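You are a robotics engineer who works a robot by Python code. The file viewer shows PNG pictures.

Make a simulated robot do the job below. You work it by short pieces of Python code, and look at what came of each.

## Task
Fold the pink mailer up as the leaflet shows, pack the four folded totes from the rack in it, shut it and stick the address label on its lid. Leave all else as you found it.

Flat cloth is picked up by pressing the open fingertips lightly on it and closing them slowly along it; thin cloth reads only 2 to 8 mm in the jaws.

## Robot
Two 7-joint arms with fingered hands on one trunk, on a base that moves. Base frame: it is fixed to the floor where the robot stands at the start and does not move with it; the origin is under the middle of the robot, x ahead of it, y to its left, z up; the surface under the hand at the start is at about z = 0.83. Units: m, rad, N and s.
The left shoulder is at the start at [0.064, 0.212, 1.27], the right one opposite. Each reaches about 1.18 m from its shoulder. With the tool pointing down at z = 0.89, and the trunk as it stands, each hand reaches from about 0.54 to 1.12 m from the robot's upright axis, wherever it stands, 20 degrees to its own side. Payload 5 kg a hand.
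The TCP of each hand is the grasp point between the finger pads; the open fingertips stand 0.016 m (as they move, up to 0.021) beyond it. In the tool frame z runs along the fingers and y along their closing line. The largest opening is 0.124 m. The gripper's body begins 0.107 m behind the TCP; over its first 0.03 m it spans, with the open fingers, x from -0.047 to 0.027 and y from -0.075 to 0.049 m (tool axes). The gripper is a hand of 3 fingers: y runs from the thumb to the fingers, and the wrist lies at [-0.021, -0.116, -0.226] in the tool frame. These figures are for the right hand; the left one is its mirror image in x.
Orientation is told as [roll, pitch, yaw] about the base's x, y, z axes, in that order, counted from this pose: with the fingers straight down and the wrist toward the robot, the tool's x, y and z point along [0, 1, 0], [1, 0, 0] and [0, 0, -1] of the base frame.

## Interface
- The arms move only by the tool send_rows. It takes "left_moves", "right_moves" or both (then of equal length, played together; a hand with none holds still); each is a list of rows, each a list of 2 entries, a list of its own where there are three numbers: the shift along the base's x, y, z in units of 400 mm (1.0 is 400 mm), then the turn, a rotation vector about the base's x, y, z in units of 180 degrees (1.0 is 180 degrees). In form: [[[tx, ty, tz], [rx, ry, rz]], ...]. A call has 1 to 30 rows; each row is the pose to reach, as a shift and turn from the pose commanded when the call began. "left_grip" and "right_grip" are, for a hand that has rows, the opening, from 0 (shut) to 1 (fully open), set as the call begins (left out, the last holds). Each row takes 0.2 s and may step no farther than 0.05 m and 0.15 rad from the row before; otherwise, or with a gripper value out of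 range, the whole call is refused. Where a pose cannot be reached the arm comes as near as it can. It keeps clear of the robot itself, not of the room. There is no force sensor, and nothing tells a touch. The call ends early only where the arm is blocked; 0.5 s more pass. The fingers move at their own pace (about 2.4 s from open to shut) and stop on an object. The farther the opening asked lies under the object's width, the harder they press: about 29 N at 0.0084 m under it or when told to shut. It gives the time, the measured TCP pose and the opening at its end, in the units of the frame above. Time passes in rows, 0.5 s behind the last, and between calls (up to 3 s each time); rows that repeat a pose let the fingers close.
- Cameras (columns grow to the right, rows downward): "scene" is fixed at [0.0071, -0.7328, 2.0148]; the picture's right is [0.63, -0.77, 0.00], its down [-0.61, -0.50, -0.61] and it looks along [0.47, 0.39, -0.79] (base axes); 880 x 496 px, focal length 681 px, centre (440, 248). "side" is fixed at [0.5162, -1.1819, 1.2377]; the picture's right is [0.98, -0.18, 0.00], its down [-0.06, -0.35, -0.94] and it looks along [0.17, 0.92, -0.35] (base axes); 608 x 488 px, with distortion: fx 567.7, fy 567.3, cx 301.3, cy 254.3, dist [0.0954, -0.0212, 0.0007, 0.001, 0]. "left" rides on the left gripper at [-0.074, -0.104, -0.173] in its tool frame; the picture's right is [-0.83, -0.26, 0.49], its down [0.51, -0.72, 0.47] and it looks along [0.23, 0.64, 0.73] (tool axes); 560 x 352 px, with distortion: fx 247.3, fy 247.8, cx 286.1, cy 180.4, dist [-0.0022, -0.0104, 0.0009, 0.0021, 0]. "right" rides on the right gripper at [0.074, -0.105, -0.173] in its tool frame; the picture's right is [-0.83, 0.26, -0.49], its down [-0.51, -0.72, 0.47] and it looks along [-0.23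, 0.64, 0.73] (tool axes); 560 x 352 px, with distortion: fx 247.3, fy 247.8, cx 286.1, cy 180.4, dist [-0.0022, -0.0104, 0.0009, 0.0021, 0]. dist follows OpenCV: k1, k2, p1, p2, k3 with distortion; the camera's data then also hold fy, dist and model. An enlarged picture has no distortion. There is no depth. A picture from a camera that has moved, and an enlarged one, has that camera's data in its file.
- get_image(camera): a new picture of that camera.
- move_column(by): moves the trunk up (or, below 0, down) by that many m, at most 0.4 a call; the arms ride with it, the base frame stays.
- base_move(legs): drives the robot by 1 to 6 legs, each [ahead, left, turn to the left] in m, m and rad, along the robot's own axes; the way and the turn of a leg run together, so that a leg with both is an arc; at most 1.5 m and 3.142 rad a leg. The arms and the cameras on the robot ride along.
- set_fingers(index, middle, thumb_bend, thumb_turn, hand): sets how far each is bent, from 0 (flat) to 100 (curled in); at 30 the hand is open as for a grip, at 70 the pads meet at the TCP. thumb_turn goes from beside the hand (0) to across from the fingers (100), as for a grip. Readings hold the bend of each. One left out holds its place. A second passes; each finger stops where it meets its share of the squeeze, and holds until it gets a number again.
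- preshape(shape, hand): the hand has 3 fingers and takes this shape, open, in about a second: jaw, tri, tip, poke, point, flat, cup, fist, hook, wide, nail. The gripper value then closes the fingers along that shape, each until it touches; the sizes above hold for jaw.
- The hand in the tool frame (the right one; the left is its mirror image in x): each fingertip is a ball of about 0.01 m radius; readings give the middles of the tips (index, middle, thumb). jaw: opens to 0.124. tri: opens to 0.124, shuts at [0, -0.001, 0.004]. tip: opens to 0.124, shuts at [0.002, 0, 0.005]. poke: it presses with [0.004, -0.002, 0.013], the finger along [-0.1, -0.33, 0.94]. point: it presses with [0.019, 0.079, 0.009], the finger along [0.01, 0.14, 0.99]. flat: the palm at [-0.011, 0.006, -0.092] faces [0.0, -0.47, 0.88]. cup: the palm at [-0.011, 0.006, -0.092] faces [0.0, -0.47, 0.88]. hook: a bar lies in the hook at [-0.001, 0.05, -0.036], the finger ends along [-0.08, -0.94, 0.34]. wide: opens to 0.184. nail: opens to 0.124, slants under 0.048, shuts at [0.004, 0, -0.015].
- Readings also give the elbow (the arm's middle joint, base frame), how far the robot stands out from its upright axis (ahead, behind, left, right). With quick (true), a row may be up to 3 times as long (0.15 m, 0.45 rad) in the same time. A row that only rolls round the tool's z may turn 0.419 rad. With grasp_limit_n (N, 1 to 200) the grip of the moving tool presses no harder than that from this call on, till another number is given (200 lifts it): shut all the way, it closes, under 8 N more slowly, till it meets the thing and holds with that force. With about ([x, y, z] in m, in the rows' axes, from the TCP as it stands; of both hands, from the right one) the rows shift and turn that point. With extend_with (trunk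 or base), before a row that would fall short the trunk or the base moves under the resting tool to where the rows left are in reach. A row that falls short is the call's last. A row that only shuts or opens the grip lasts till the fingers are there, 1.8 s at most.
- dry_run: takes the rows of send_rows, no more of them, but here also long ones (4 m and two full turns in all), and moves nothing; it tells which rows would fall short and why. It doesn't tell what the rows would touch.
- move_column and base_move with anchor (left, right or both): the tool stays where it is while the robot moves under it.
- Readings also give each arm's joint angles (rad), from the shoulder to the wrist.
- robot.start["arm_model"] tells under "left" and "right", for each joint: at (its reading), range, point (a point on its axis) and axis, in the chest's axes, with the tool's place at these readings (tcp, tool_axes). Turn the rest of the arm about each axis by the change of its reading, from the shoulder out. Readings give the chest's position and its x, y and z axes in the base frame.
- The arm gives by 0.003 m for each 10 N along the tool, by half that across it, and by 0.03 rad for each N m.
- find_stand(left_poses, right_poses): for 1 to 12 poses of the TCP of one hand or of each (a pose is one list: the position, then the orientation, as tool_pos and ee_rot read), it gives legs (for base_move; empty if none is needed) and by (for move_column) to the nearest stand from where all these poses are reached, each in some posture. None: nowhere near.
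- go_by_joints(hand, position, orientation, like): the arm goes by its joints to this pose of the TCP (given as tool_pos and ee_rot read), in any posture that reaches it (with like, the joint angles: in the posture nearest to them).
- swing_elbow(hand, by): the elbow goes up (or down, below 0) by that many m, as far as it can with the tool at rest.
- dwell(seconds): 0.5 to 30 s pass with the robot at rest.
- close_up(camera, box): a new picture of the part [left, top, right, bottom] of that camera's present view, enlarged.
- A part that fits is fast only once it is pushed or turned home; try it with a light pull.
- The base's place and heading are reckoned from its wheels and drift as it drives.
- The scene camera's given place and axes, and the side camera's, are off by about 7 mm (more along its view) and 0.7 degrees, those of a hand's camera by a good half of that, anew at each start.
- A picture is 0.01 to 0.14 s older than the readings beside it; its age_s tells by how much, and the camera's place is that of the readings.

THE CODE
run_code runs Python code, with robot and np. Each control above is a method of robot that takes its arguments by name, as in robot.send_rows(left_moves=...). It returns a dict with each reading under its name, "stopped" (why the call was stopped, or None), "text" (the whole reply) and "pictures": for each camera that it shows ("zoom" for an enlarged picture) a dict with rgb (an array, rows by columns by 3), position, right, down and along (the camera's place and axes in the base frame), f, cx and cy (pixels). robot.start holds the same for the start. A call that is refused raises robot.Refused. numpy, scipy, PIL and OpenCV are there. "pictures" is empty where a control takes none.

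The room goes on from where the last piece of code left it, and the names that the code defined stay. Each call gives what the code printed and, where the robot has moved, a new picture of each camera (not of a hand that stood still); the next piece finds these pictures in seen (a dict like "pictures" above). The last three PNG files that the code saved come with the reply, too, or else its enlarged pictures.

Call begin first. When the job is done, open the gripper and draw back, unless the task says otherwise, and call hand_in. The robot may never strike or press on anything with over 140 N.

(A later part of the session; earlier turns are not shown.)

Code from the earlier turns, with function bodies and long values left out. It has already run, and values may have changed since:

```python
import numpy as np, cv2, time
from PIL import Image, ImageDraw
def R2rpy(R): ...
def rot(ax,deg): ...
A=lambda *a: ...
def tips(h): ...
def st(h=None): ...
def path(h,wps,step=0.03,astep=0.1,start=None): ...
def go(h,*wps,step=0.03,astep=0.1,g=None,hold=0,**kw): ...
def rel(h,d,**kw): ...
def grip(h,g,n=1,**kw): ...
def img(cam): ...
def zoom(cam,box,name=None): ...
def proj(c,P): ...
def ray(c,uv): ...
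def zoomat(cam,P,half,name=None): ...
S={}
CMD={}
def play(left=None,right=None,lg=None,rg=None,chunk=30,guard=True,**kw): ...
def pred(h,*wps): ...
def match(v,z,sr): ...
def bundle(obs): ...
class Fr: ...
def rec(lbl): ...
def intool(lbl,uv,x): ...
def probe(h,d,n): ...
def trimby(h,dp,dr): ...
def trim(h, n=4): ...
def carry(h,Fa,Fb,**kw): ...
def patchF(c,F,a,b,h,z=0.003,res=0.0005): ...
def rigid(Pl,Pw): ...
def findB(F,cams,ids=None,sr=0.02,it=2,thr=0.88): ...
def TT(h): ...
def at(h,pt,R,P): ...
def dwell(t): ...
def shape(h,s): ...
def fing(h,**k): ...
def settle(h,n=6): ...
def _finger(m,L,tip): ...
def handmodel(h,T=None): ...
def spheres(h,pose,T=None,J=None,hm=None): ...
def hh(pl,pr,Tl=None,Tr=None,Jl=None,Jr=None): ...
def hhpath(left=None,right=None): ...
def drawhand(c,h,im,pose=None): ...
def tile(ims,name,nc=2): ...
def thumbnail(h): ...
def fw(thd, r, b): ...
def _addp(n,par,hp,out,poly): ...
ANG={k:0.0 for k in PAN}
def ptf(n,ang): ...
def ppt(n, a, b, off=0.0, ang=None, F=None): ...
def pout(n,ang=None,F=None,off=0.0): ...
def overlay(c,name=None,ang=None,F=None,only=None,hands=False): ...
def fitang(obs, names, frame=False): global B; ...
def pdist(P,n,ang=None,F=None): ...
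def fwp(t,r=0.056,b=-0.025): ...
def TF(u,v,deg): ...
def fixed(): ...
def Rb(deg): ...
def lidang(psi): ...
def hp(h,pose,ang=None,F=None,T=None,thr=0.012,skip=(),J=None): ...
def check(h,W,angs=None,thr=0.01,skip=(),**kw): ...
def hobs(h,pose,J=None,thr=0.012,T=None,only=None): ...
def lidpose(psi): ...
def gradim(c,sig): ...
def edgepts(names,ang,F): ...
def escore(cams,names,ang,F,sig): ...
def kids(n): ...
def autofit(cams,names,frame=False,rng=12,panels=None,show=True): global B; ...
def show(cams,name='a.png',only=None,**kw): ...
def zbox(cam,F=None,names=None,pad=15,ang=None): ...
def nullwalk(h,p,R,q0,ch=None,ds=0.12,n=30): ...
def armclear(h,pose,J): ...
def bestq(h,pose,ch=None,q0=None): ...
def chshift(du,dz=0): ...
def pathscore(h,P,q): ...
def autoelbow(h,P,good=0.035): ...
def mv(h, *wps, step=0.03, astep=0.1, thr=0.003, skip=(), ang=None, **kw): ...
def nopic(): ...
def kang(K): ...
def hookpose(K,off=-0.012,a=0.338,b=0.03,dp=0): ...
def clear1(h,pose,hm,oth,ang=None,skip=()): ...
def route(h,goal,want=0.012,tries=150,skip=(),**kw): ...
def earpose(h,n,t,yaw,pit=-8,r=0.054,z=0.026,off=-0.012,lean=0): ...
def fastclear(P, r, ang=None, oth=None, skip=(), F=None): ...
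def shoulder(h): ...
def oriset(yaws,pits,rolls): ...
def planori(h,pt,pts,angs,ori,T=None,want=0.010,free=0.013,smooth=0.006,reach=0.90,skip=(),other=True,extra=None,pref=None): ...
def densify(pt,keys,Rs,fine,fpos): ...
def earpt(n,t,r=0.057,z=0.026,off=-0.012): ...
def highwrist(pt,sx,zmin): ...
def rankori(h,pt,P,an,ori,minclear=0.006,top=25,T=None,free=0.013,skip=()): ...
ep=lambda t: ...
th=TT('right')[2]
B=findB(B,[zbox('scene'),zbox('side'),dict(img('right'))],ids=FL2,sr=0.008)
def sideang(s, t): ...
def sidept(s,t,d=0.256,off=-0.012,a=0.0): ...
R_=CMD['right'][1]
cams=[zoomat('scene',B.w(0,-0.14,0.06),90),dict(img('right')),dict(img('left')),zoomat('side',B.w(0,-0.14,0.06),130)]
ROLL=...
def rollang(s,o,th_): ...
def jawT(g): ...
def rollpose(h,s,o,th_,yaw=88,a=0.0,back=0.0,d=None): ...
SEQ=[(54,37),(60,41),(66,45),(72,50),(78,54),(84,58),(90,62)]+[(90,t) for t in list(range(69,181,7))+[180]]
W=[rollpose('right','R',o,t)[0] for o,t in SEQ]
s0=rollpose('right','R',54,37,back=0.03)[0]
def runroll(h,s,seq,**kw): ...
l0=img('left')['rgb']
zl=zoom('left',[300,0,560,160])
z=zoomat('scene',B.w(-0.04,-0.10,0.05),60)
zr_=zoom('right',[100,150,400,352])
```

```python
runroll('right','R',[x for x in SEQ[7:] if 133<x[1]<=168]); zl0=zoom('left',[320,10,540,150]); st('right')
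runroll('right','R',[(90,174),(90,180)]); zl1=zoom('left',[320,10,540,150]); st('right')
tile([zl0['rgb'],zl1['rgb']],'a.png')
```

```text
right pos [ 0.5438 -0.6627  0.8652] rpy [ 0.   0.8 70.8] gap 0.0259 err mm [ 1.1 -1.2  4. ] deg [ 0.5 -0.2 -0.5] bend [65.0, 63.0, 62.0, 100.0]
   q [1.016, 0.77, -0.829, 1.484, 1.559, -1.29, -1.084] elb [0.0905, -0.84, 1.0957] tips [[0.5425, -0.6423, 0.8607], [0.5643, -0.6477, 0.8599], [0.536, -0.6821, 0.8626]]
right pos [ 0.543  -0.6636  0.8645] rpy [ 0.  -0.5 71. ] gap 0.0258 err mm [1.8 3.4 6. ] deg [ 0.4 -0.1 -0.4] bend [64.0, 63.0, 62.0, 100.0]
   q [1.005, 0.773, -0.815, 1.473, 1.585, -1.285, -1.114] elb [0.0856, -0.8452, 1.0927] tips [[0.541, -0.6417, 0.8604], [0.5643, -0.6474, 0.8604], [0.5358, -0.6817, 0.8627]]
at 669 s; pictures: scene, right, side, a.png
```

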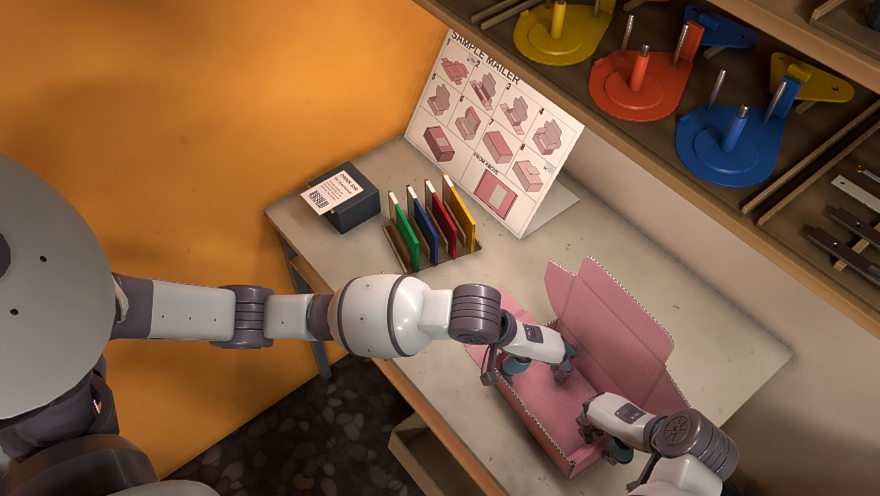

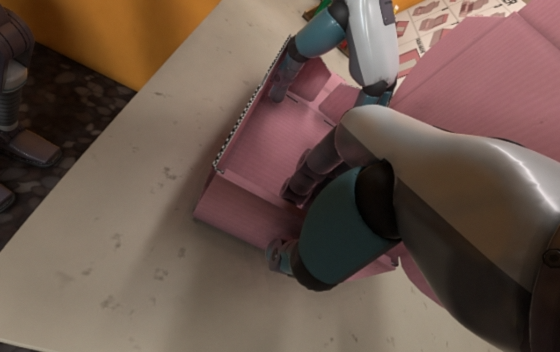

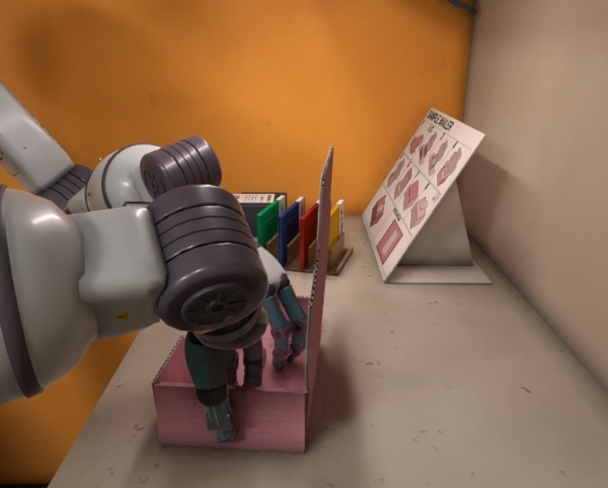

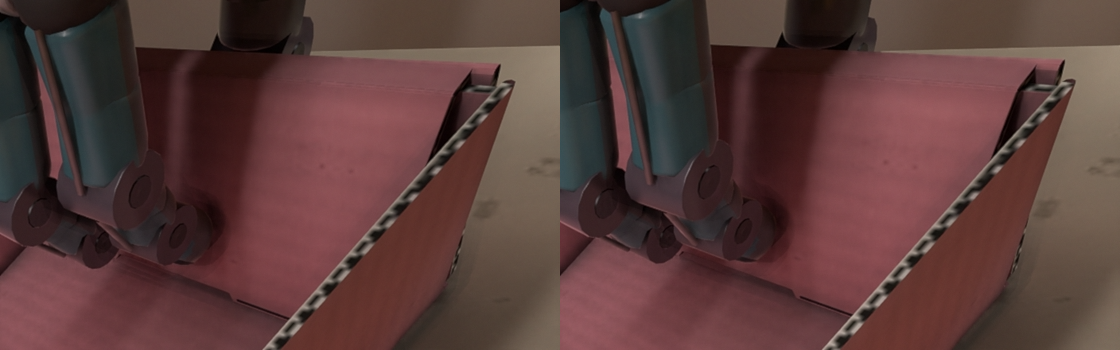

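```python
rel('right',(0,0,0.0065),step=0.003); st('right'); zl0=zoom('left',[320,10,540,150])
grip('right',0.03,n=5,grasp_limit_n=18); st('right'); zl1=zoom('left',[320,10,540,150])
tile([zl0['rgb'],zl1['rgb']],'a.png')
```

```text
right pos [ 0.5425 -0.6654  0.8664] rpy [ 0.  -0.3 71.1] gap 0.0229 err mm [1.3 1.6 1.4] deg [ 0.3 -0.1 -0.3] bend [63.0, 62.0, 63.0, 100.0]
   q [1.007, 0.773, -0.815, 1.478, 1.581, -1.29, -1.108] elb [0.0843, -0.8454, 1.0927] tips [[0.5403, -0.6437, 0.8616], [0.5638, -0.6492, 0.8622], [0.5353, -0.6827, 0.8637]]
right pos [ 0.5425 -0.6651  0.8661] rpy [ 0.  -0.4 71.2] gap 0.0224 err mm [1.3 1.9 1.1] deg [ 0.4 -0.1 -0.1] bend [64.0, 64.0, 63.0, 100.0]
   q [1.007, 0.773, -0.815, 1.477, 1.583, -1.29, -1.11] elb [0.0861, -0.8442, 1.0943] tips [[0.5399, -0.6442, 0.8616], [0.5633, -0.6502, 0.8619], [0.5362, -0.6814, 0.8629]]
at 672 s; pictures: scene, right, side, a.png
```

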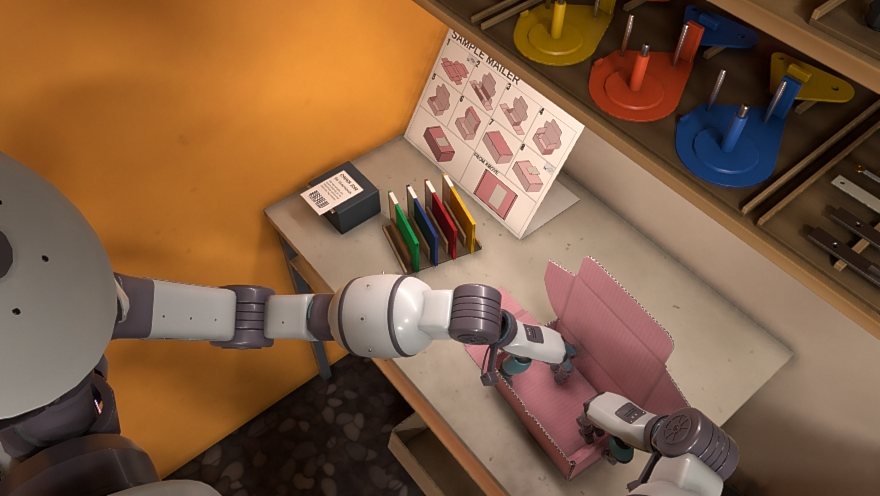

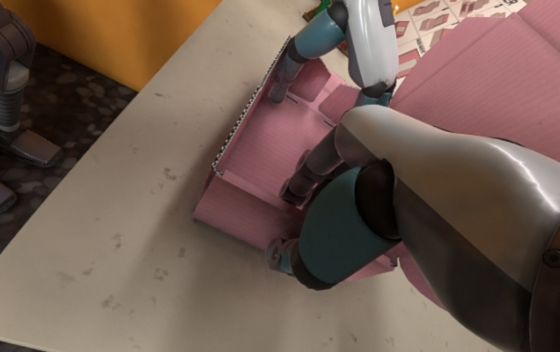

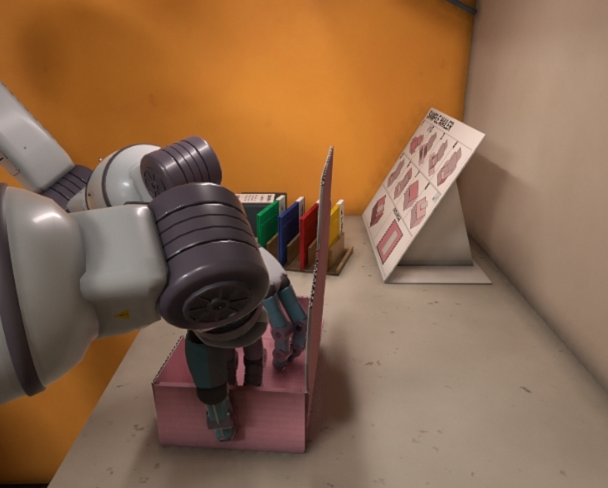

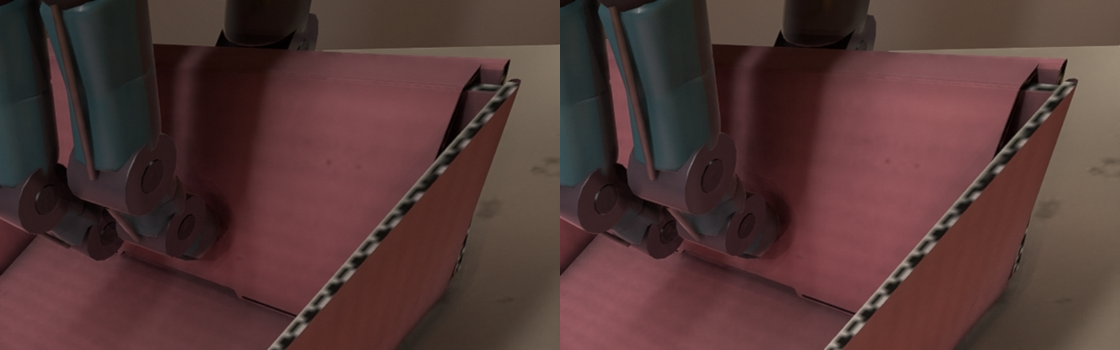

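```python
def rock(h,deg,k=2,**kw):
    p,R=CMD[h]; T=TT(h); piv=p+R@T[2]; dR=rot(R@A(1,0,0),deg)
    return go(h,(piv+dR@(p-piv),dR@R),astep=0.03,**kw)
p,R=CMD['right']; print((rot(R@A(1,0,0),-5)@R@A(0,0.04,0))[2])
ims=[]
for i in range(2):
    rock('right',-4,hold=2); print(S['right_finger_gap'],B.l(tips('right')).round(4).tolist()); ims.append(zoom('left',[400,20,540,150])['rgb'])
tile(ims,'a.png')
```

```text
0.0034862297099063546
0.0219 [[-0.0118, -0.0934, 0.0333], [0.0131, -0.0916, 0.0336], [-0.0049, -0.1287, 0.0325]]
0.02 [[-0.0105, -0.0982, 0.0345], [0.0135, -0.0966, 0.0362], [-0.004, -0.1293, 0.0325]]
at 674 s; pictures: scene, right, side, a.png
```

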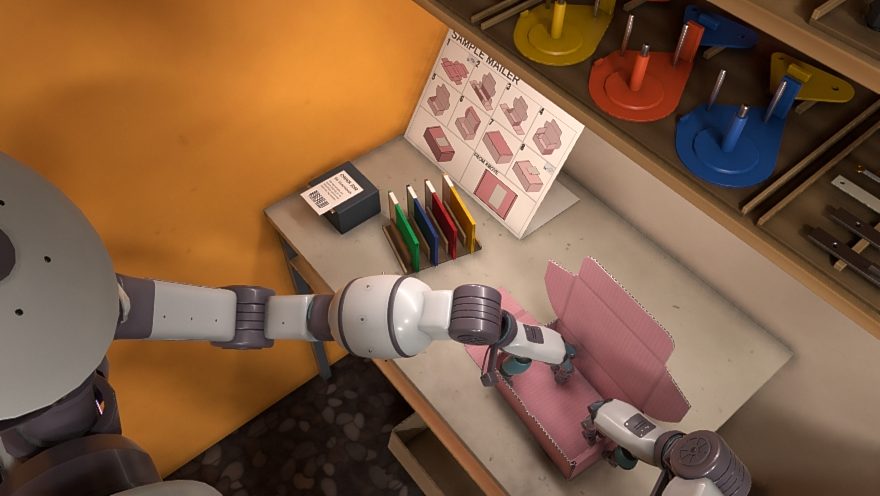

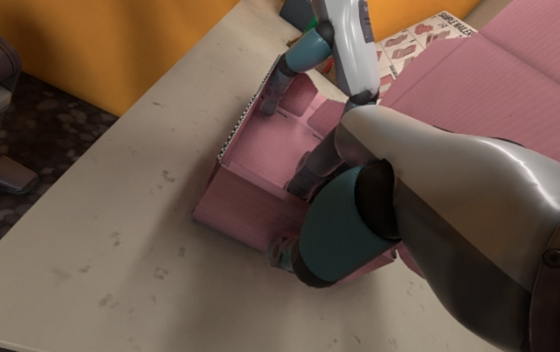

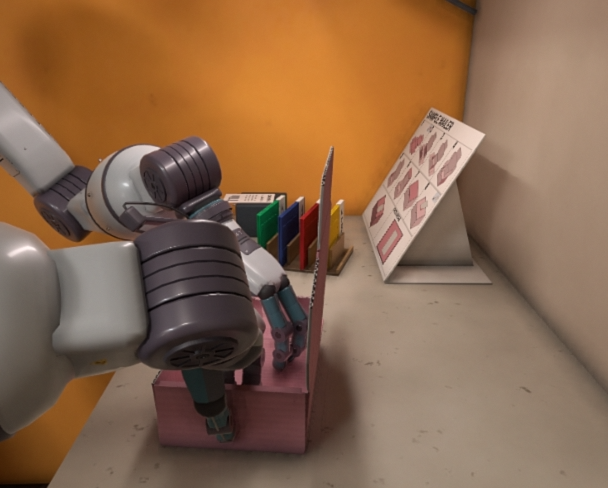

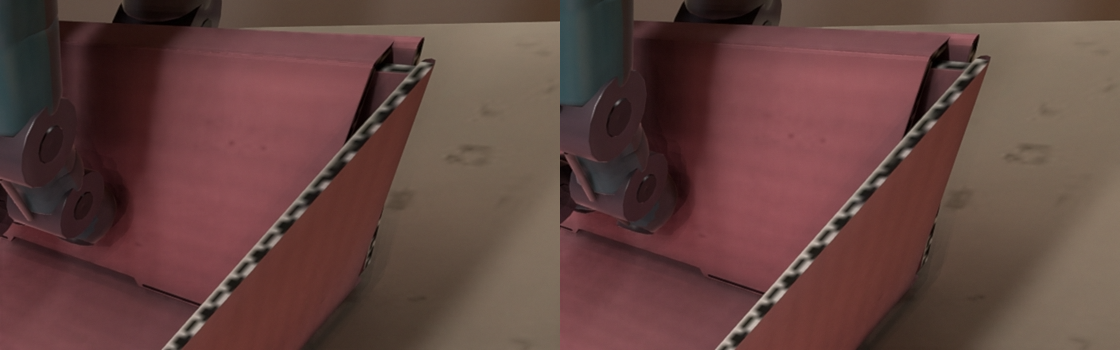

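```python
import inspect
print(st('right')); print(st('left'))
print(ANG)
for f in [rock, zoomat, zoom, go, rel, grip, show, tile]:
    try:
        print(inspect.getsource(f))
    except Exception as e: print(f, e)
```

```text
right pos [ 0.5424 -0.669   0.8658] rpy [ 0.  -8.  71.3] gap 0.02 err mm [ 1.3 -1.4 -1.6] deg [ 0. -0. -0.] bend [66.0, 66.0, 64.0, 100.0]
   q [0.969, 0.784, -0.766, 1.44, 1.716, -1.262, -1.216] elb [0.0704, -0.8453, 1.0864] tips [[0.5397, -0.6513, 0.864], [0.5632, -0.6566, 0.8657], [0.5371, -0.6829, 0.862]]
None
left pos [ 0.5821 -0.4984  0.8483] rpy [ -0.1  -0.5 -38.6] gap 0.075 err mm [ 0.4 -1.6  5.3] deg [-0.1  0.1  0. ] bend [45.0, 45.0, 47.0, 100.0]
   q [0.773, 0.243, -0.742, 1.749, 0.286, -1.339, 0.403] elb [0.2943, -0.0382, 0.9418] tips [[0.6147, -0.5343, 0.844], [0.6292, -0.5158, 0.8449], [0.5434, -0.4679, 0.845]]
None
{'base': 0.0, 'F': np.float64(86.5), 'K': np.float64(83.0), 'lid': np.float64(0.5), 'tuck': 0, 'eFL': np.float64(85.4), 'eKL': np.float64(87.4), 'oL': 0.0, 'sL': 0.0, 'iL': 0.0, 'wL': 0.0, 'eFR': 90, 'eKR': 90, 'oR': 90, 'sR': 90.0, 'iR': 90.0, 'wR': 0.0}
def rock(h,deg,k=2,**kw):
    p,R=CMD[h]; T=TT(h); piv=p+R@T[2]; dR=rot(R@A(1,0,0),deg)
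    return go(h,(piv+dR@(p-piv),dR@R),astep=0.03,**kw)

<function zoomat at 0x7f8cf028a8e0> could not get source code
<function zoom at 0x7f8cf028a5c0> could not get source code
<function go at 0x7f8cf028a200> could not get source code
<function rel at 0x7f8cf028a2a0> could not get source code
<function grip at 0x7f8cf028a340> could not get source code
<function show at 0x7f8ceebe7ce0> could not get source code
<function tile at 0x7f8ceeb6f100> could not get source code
at 674 s; pictures: none, as the robot has not moved
```

```python
s=open('lib.py').read(); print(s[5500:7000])
c=img('scene'); Image.fromarray(c['rgb']).save('a.png')
z1=zoom('left',[380,0,560,170]); z2=zbox('scene'); z3=img('right'); z4=img('side')
tile([z1['rgb'],z2['rgb']],'b.png',2)
tile([z3['rgb'],img('left')['rgb'],z4['rgb']],'c.png',2)
```

```text
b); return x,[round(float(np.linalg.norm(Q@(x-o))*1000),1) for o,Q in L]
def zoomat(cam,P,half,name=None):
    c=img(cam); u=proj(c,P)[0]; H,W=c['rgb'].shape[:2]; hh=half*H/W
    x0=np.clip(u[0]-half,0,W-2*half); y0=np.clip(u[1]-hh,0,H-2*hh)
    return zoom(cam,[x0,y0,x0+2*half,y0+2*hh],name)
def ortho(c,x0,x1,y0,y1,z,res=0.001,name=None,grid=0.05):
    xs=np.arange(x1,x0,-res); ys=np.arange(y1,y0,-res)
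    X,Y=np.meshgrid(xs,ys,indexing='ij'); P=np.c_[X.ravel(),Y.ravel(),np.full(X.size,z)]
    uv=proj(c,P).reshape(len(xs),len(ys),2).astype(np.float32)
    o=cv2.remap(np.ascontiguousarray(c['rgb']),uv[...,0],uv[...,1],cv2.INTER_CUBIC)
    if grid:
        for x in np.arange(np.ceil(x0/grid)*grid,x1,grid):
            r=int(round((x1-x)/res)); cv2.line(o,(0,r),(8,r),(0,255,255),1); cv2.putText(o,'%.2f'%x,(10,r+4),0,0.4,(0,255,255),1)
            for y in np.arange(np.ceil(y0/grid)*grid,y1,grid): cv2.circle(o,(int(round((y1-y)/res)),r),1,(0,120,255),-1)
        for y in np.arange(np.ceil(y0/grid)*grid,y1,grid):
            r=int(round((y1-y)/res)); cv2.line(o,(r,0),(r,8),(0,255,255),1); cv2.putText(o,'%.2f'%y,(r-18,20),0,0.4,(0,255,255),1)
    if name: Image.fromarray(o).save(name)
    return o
at 674 s; pictures: a.png, b.png, c.png
```

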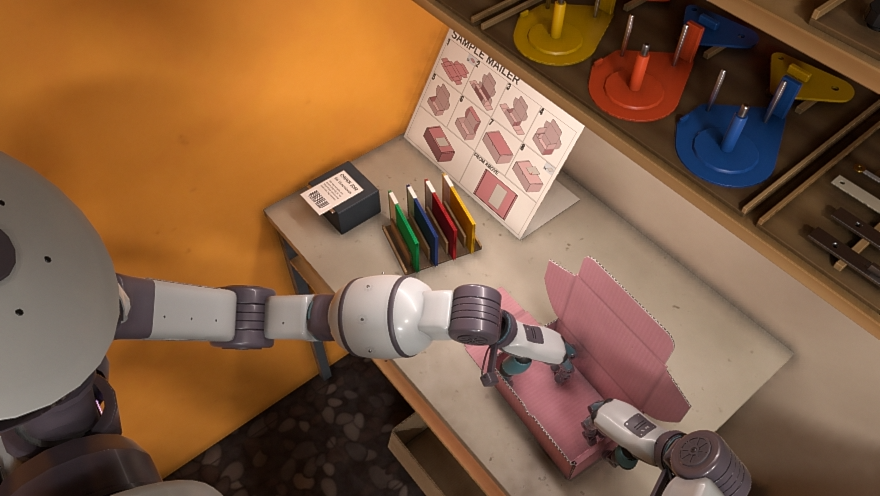

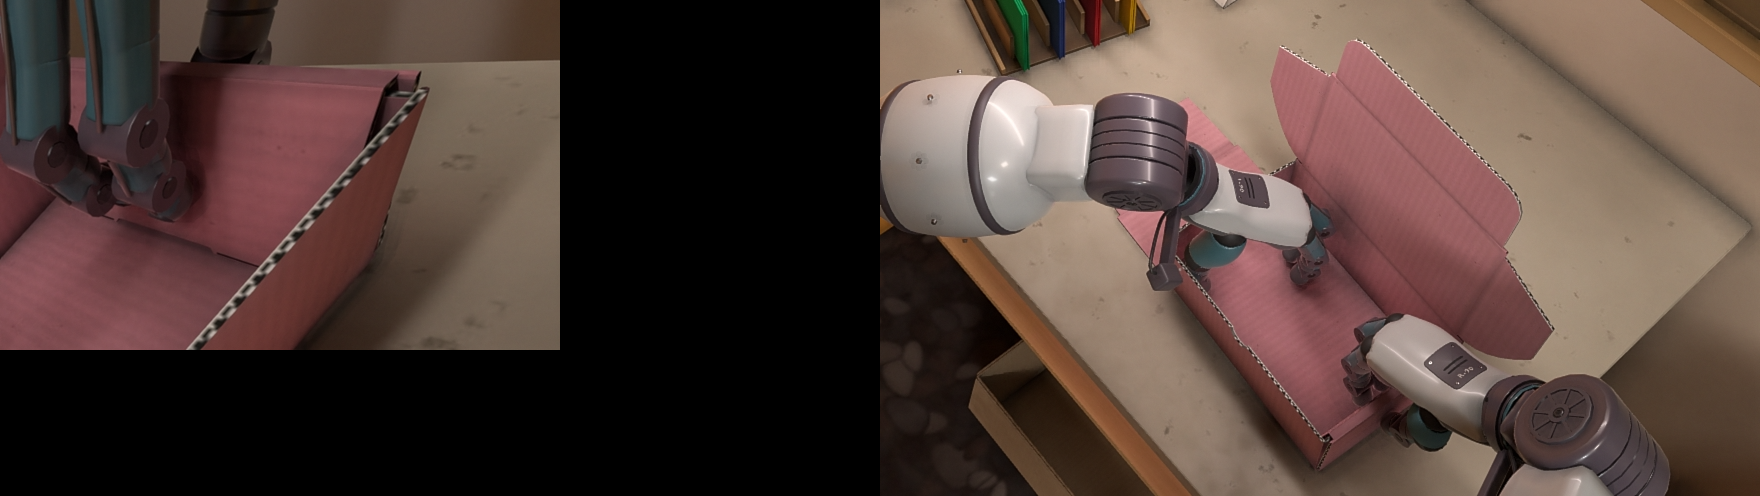

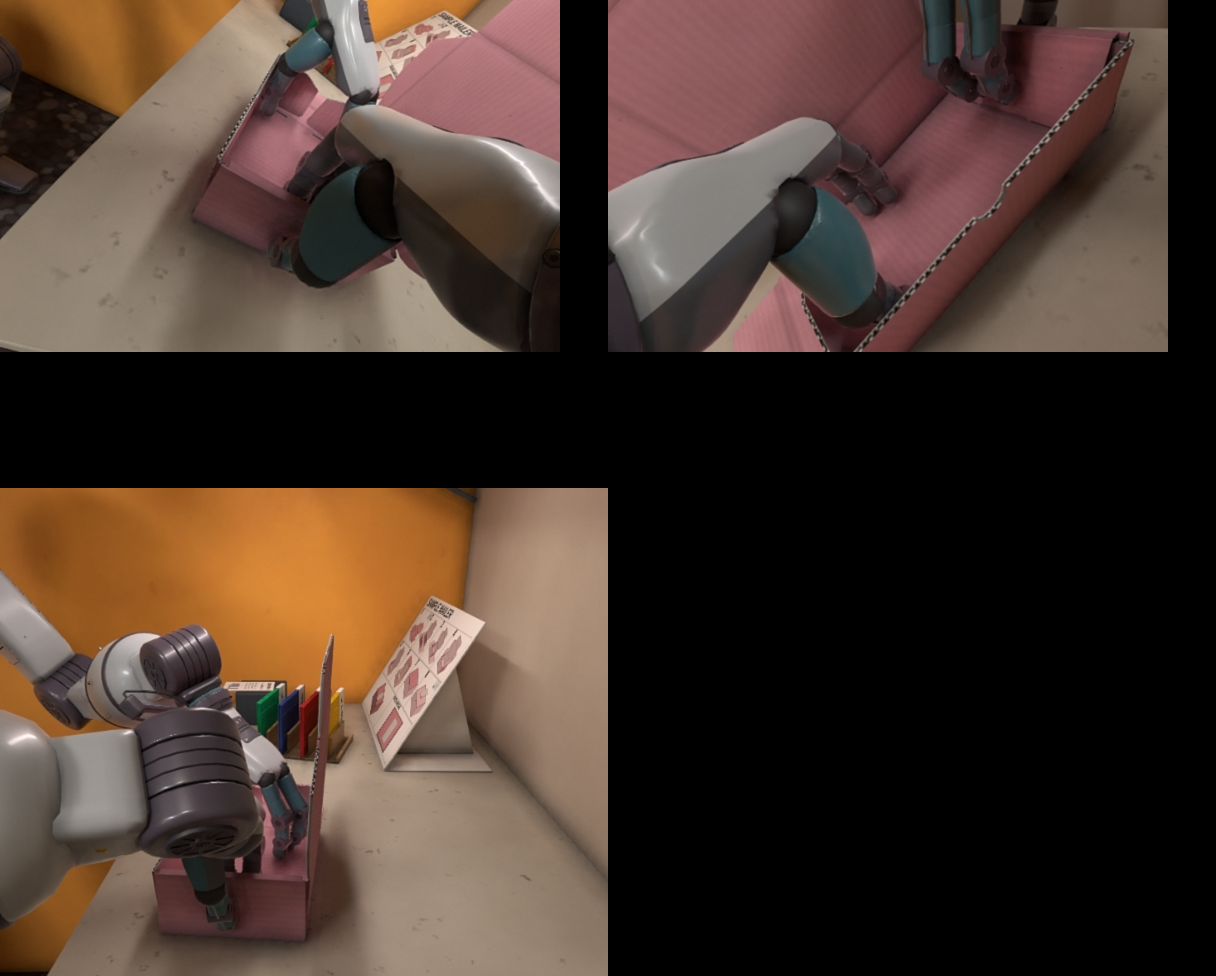

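```python
z=zoom('left',[400,15,540,155])
im=np.ascontiguousarray(z['rgb']); big=cv2.resize(im,None,fx=2.5,fy=2.5,interpolation=cv2.INTER_CUBIC)
raw=big.copy()
def dl(P,col,im=big,c=z,s=2.5):
    u=(proj(c,P)+0.5)*s-0.5; cv2.polylines(im,[np.round(u*16).astype(np.int32)],False,col,1,cv2.LINE_AA,4)
for b,col in((-0.109,(0,255,255)),(-0.104,(0,255,0)),(-0.099,(255,255,0))):
    dl(B.w([[-0.071,b,0.003],[0.071,b,0.003]]),col)
dl(B.w([[-0.073,-0.109,0.003],[-0.073,-0.109,0.075],[0.073,-0.109,0.075],[0.073,-0.109,0.003]]),(0,255,255))
for a in(-0.025,-0.056): dl(B.w([[a,-0.114,0.003],[a,-0.099,0.003]]),(255,255,255))
tile([raw,big],'a.png',2)
print(B.l(tips('right')))
```

```text
[[-0.0105 -0.0982  0.0345]
 [ 0.0135 -0.0966  0.0362]
 [-0.004  -0.1293  0.0325]]
at 674 s; pictures: none, as the robot has not moved
```

View /workdir/runs/start0/a.png

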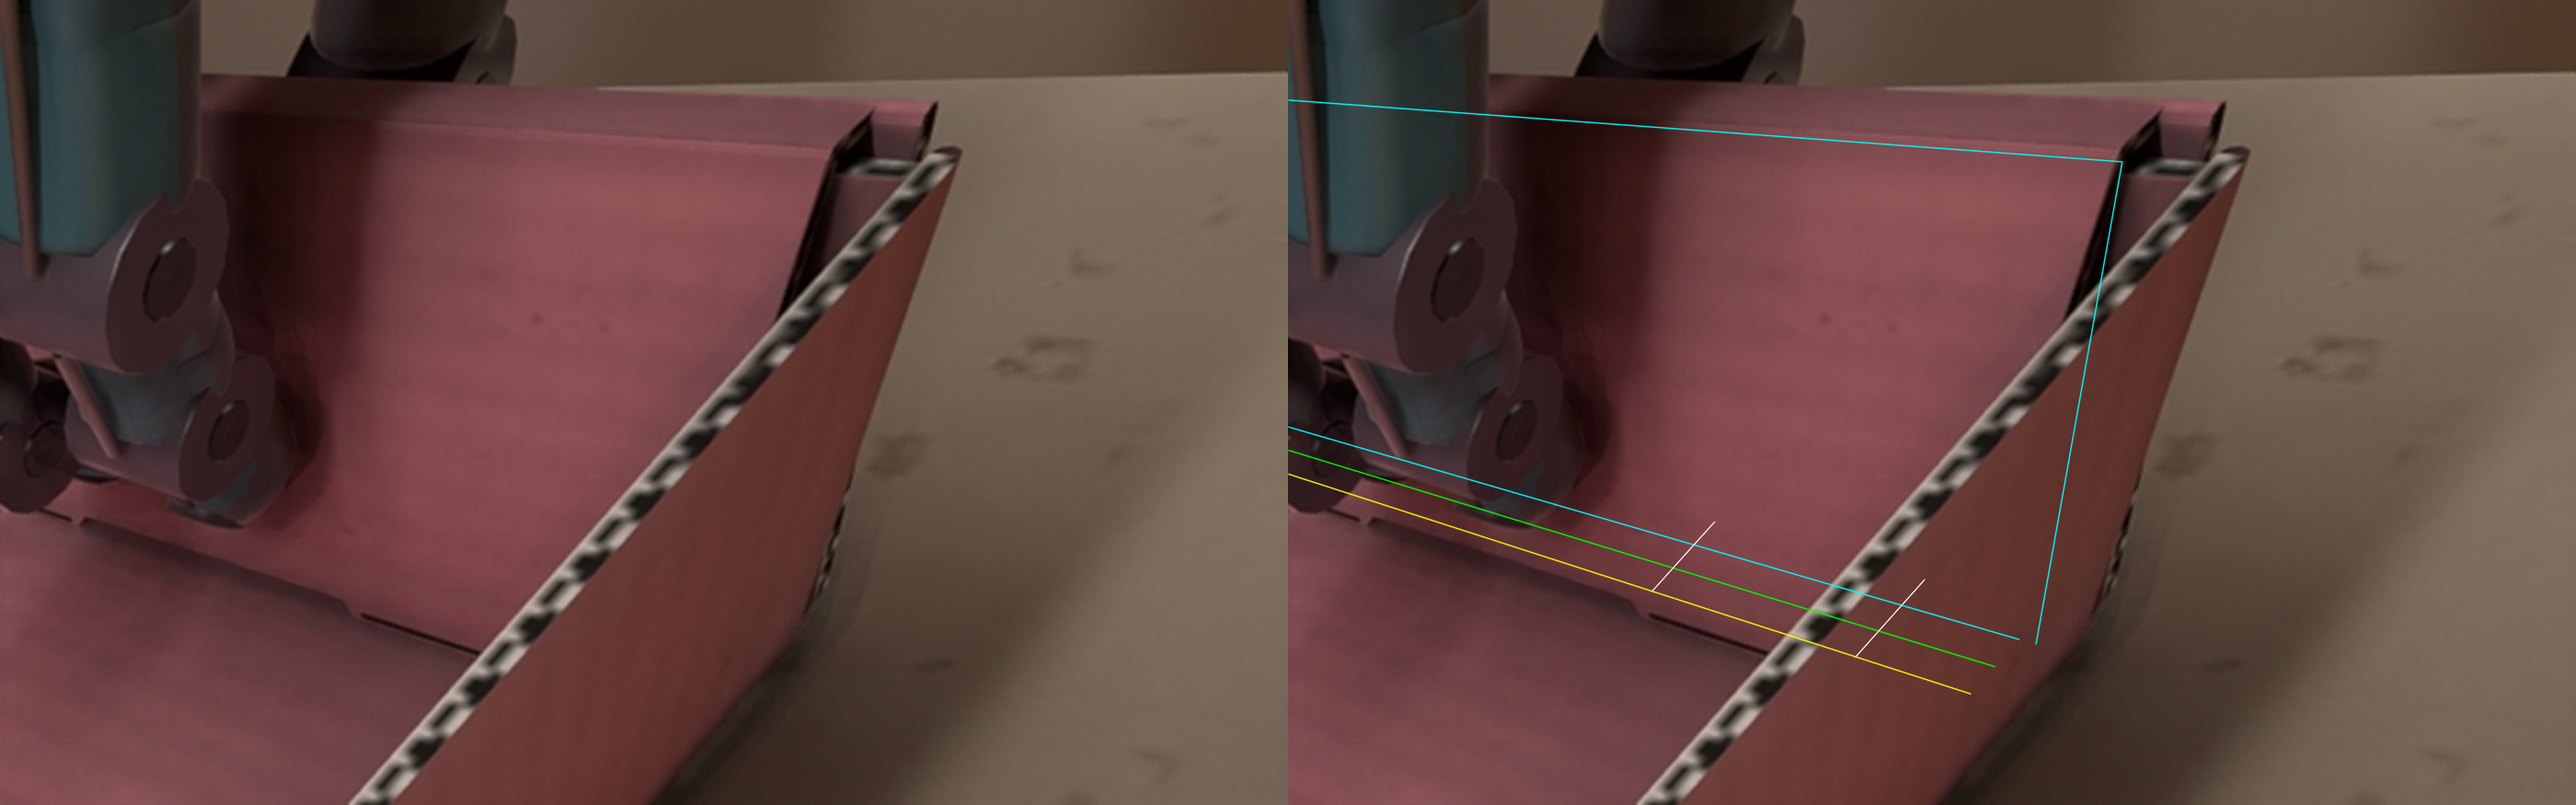

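```python
def wallpic(name='a.png',cam='left',box=(400,15,540,155),sg=-1):
    z=zoom(cam,list(box)); big=cv2.resize(np.ascontiguousarray(z['rgb']),None,fx=2,fy=2,interpolation=cv2.INTER_CUBIC)
    def dl(P,col):
        u=(proj(z,P)+0.5)*2-0.5; cv2.polylines(big,[np.round(u*16).astype(np.int32)],False,col,1,cv2.LINE_AA,4)
    for b,col in((0.109,(0,255,255)),(0.099,(255,255,0))): dl(B.w([[-0.071,sg*b,0.003],[0.071,sg*b,0.003]]),col)
    dl(B.w([[-0.073,sg*0.109,0.003],[-0.073,sg*0.109,0.075],[0.073,sg*0.109,0.075],[0.073,sg*0.109,0.003]]),(0,255,255))
    if name: Image.fromarray(big).save(name)
    return big
for i in range(2):
    rock('right',-3,hold=3); print(S['right_finger_gap'],S['right_bend'],B.l(tips('right')).round(4).tolist())
st('right')
wallpic('w1.png')
```

```text
0.0191 [68.0, 67.0, 64.0, 100.0] [[-0.0119, -0.0978, 0.0372], [0.0117, -0.0975, 0.0387], [-0.0058, -0.1288, 0.0331]]
0.0192 [68.0, 67.0, 64.0, 100.0] [[-0.0114, -0.0966, 0.0377], [0.0123, -0.0963, 0.0392], [-0.0053, -0.1264, 0.0323]]
right pos [ 0.5416 -0.6672  0.8669] rpy [  0.1 -13.7  71.4] gap 0.0192 err mm [ 0.7  0.8 -2. ] deg [-0.3  0.2  0. ] bend [68.0, 67.0, 64.0, 100.0]
   q [0.932, 0.778, -0.716, 1.407, 1.803, -1.26, -1.292] elb [0.067, -0.8409, 1.0771] tips [[0.5393, -0.6496, 0.8672], [0.562, -0.656, 0.8687], [0.5366, -0.6799, 0.8618]]
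at 678 s; pictures: scene, right, side, w1.png
```

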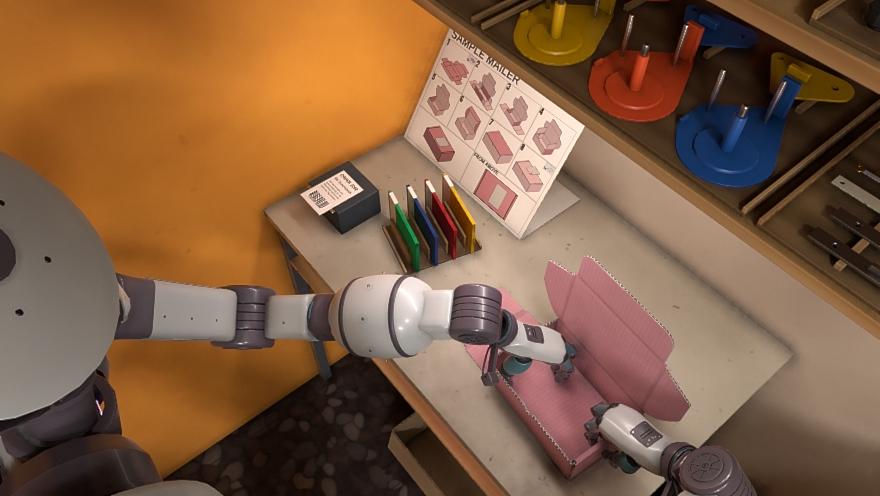

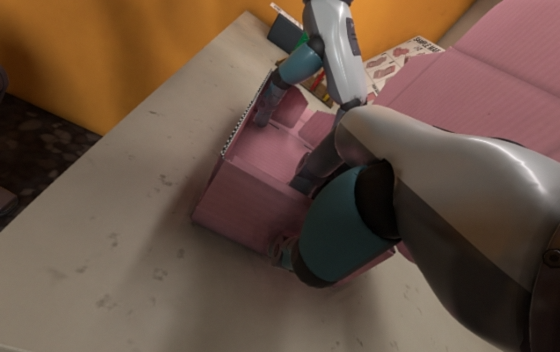

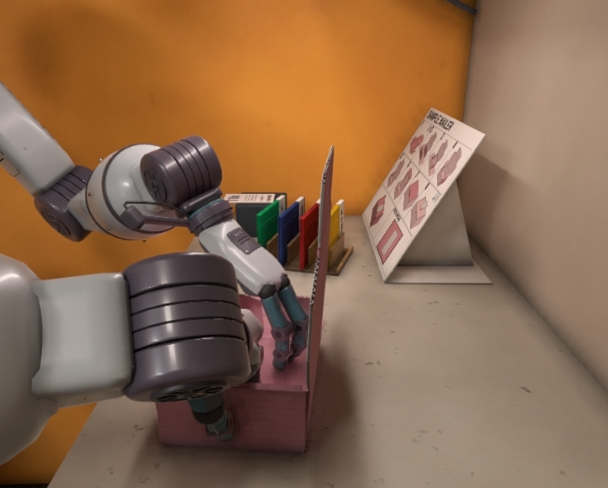

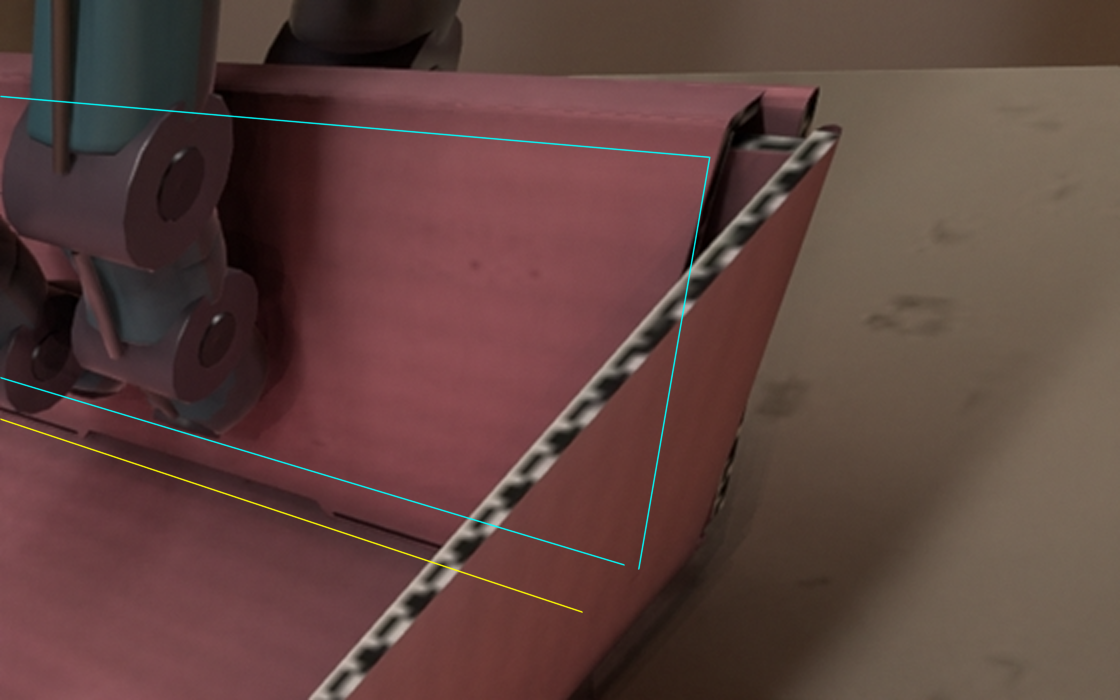

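```python
go('right',CMD['right'][0]+B.R@A(0,-0.003,0),g=0.0,hold=4,grasp_limit_n=18)
print(S['right_finger_gap'],S['right_bend'],B.l(tips('right')).round(4).tolist()); st('right')
wallpic('w1.png')
```

```text
0.0192 [68.0, 67.0, 64.0, 100.0] [[-0.0118, -0.0994, 0.0386], [0.0118, -0.099, 0.0402], [-0.0057, -0.1292, 0.0332]]
right pos [ 0.5404 -0.6697  0.8678] rpy [  0.  -13.9  71.4] gap 0.0192 err mm [ 0.4  1.2 -1.1] deg [-0.1  0.   0. ] bend [68.0, 67.0, 64.0, 100.0]
   q [0.932, 0.78, -0.714, 1.405, 1.806, -1.262, -1.297] elb [0.0648, -0.8409, 1.0735] tips [[0.5381, -0.6521, 0.8681], [0.5608, -0.6585, 0.8697], [0.5354, -0.6823, 0.8627]]
at 679 s; pictures: scene, side, w1.png
```

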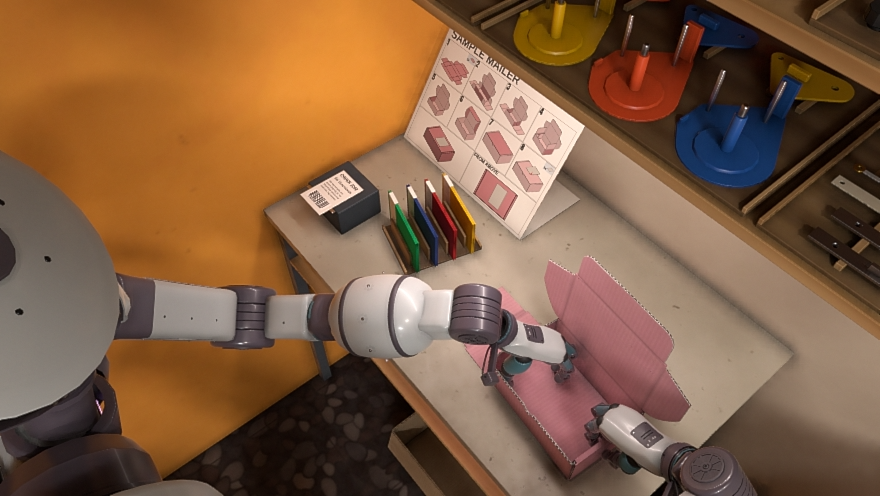

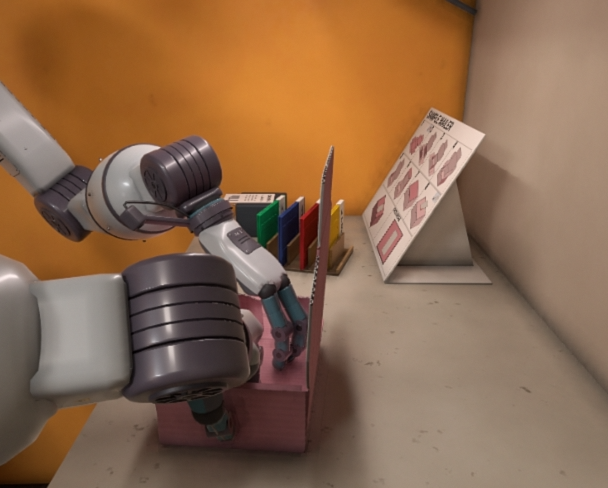

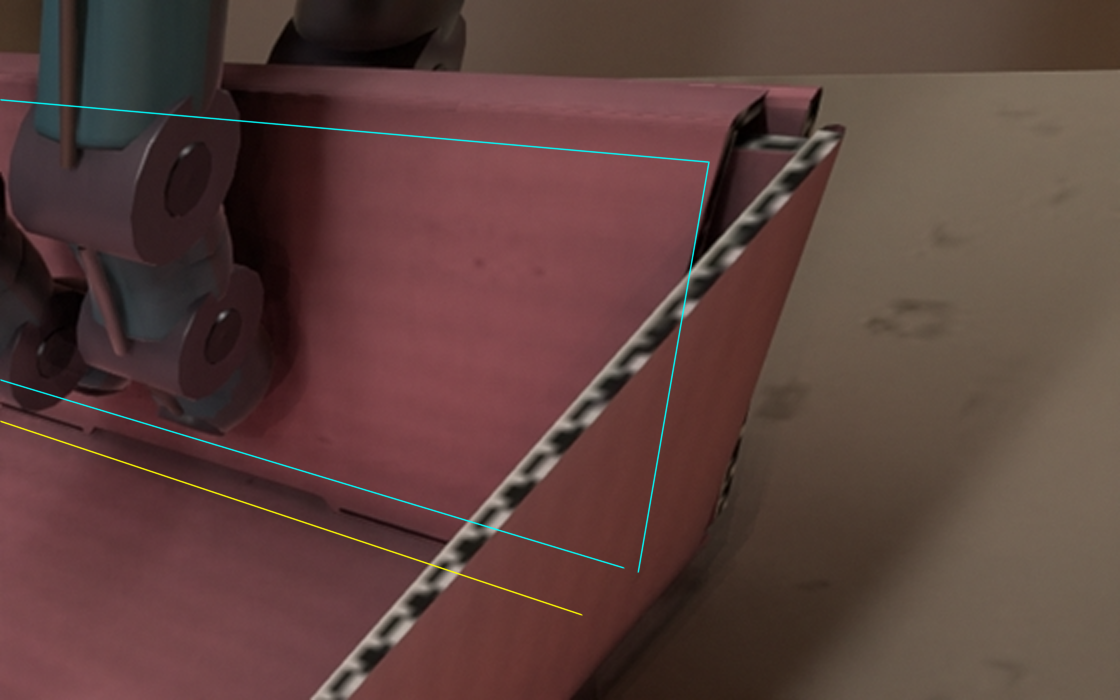

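```python
z=zoom('left',[400,15,540,155]); big=cv2.resize(np.ascontiguousarray(z['rgb']),None,fx=2,fy=2,interpolation=cv2.INTER_CUBIC)
big=np.clip(big.astype(float)*1.6,0,255).astype(np.uint8)
for t in tips('right'):
    u=(proj(z,t)[0]+.5)*2-.5; r=0.01*z['f']/np.linalg.norm(t-z['position'])*2
    cv2.circle(big,tuple(u.astype(int)),int(r),(0,255,0),1)
for uv,a in(((333,513),-0.025),((83,434),0.025)):
    o,D=ray(z,(np.array(uv)+.5)/2-.5); o=B.l(o); D=D[0]@B.R
    print(a,'cam',o,[ (o+D*((zz-o[2])/D[2])).round(4).tolist() for zz in (0.003,0.005,0.007,0.009)])
for uv in((735,120),(765,93),(822,88),(845,127)):
    o,D=ray(z,(np.array(uv)+.5)/2-.5); o=B.l(o); D=D[0]@B.R
    print(uv,[ (o+D*((zz-o[2])/D[2])).round(4).tolist() for zz in (0.075,0.078,0.081)])
Image.fromarray(big).save('w1.png'); print(S['right_fingertips'])
```

```text
-0.025 cam [-0.1344  0.0276  0.1939] [[-0.0273, -0.1026, 0.003], [-0.0285, -0.1012, 0.005], [-0.0296, -0.0998, 0.007], [-0.0307, -0.0985, 0.009]]
0.025 cam [-0.1344  0.0276  0.1939] [[0.0291, -0.1023, 0.003], [0.0274, -0.1009, 0.005], [0.0257, -0.0995, 0.007], [0.024, -0.0982, 0.009]]
(735, 120) [[-0.072, -0.1153, 0.075], [-0.0736, -0.1117, 0.078], [-0.0752, -0.1081, 0.081]]
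(765, 93) [[-0.0725, -0.1195, 0.075], [-0.0741, -0.1158, 0.078], [-0.0757, -0.1121, 0.081]]
(822, 88) [[-0.0771, -0.1207, 0.075], [-0.0786, -0.1169, 0.078], [-0.08, -0.1132, 0.081]]
(845, 127) [[-0.082, -0.1153, 0.075], [-0.0833, -0.1117, 0.078], [-0.0846, -0.1081, 0.081]]
[[0.0078, 0.0156, 0.0035], [-0.0158, 0.0171, 0.0023], [0.0007, -0.0144, 0.0017]]
at 679 s; pictures: w1.png
```

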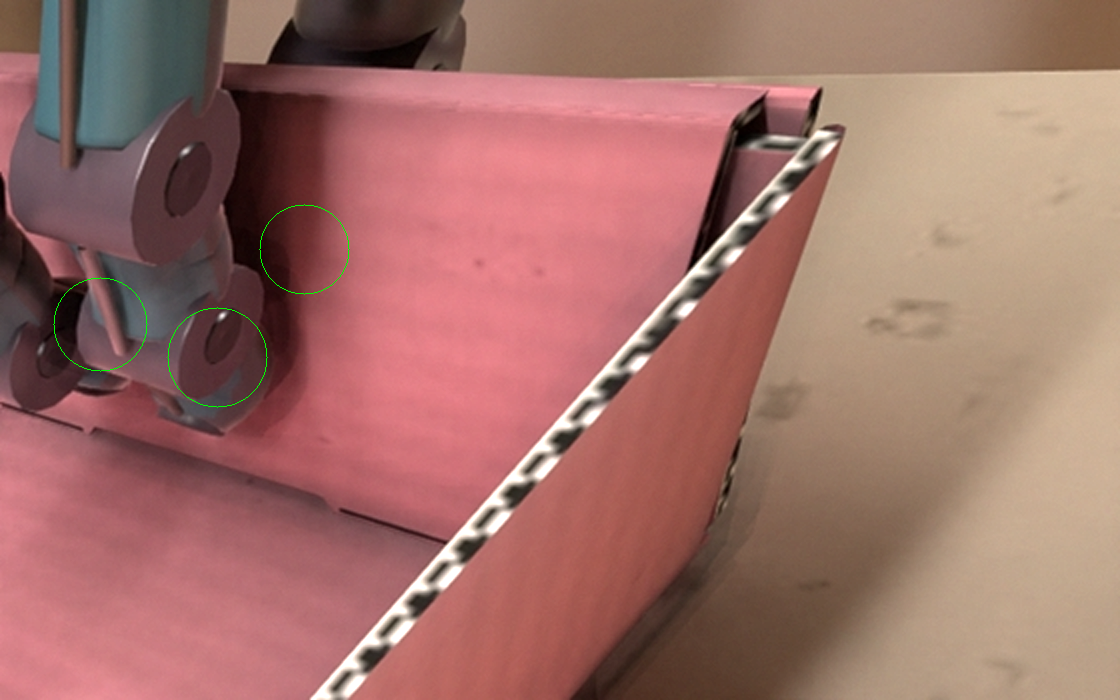

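```python
ims=[]
for i in range(2):
    rock('right',3,hold=3); print(S['right_finger_gap'],S['right_bend'],B.l(tips('right')).round(4).tolist()); ims.append(wallpic(None))
st('right'); tile(ims,'w1.png',2)
```

```text
0.0188 [68.0, 68.0, 65.0, 100.0] [[-0.0115, -0.0995, 0.0376], [0.0122, -0.1009, 0.0397], [-0.0055, -0.1295, 0.0337]]
0.0172 [69.0, 68.0, 65.0, 100.0] [[-0.0126, -0.1015, 0.0357], [0.0118, -0.1009, 0.0381], [-0.0051, -0.1296, 0.0339]]
right pos [ 0.541  -0.6699  0.8671] rpy [-0.1 -8.2 71.3] gap 0.0172 err mm [ 0.8  0.5 -0.4] deg [ 0.2 -0.1 -0.1] bend [69.0, 68.0, 65.0, 100.0]
   q [0.965, 0.785, -0.757, 1.44, 1.716, -1.265, -1.218] elb [0.0738, -0.8461, 1.0847] tips [[0.5367, -0.6539, 0.8652], [0.5603, -0.6603, 0.8676], [0.5358, -0.6829, 0.8634]]
at 681 s; pictures: scene, right, side
```

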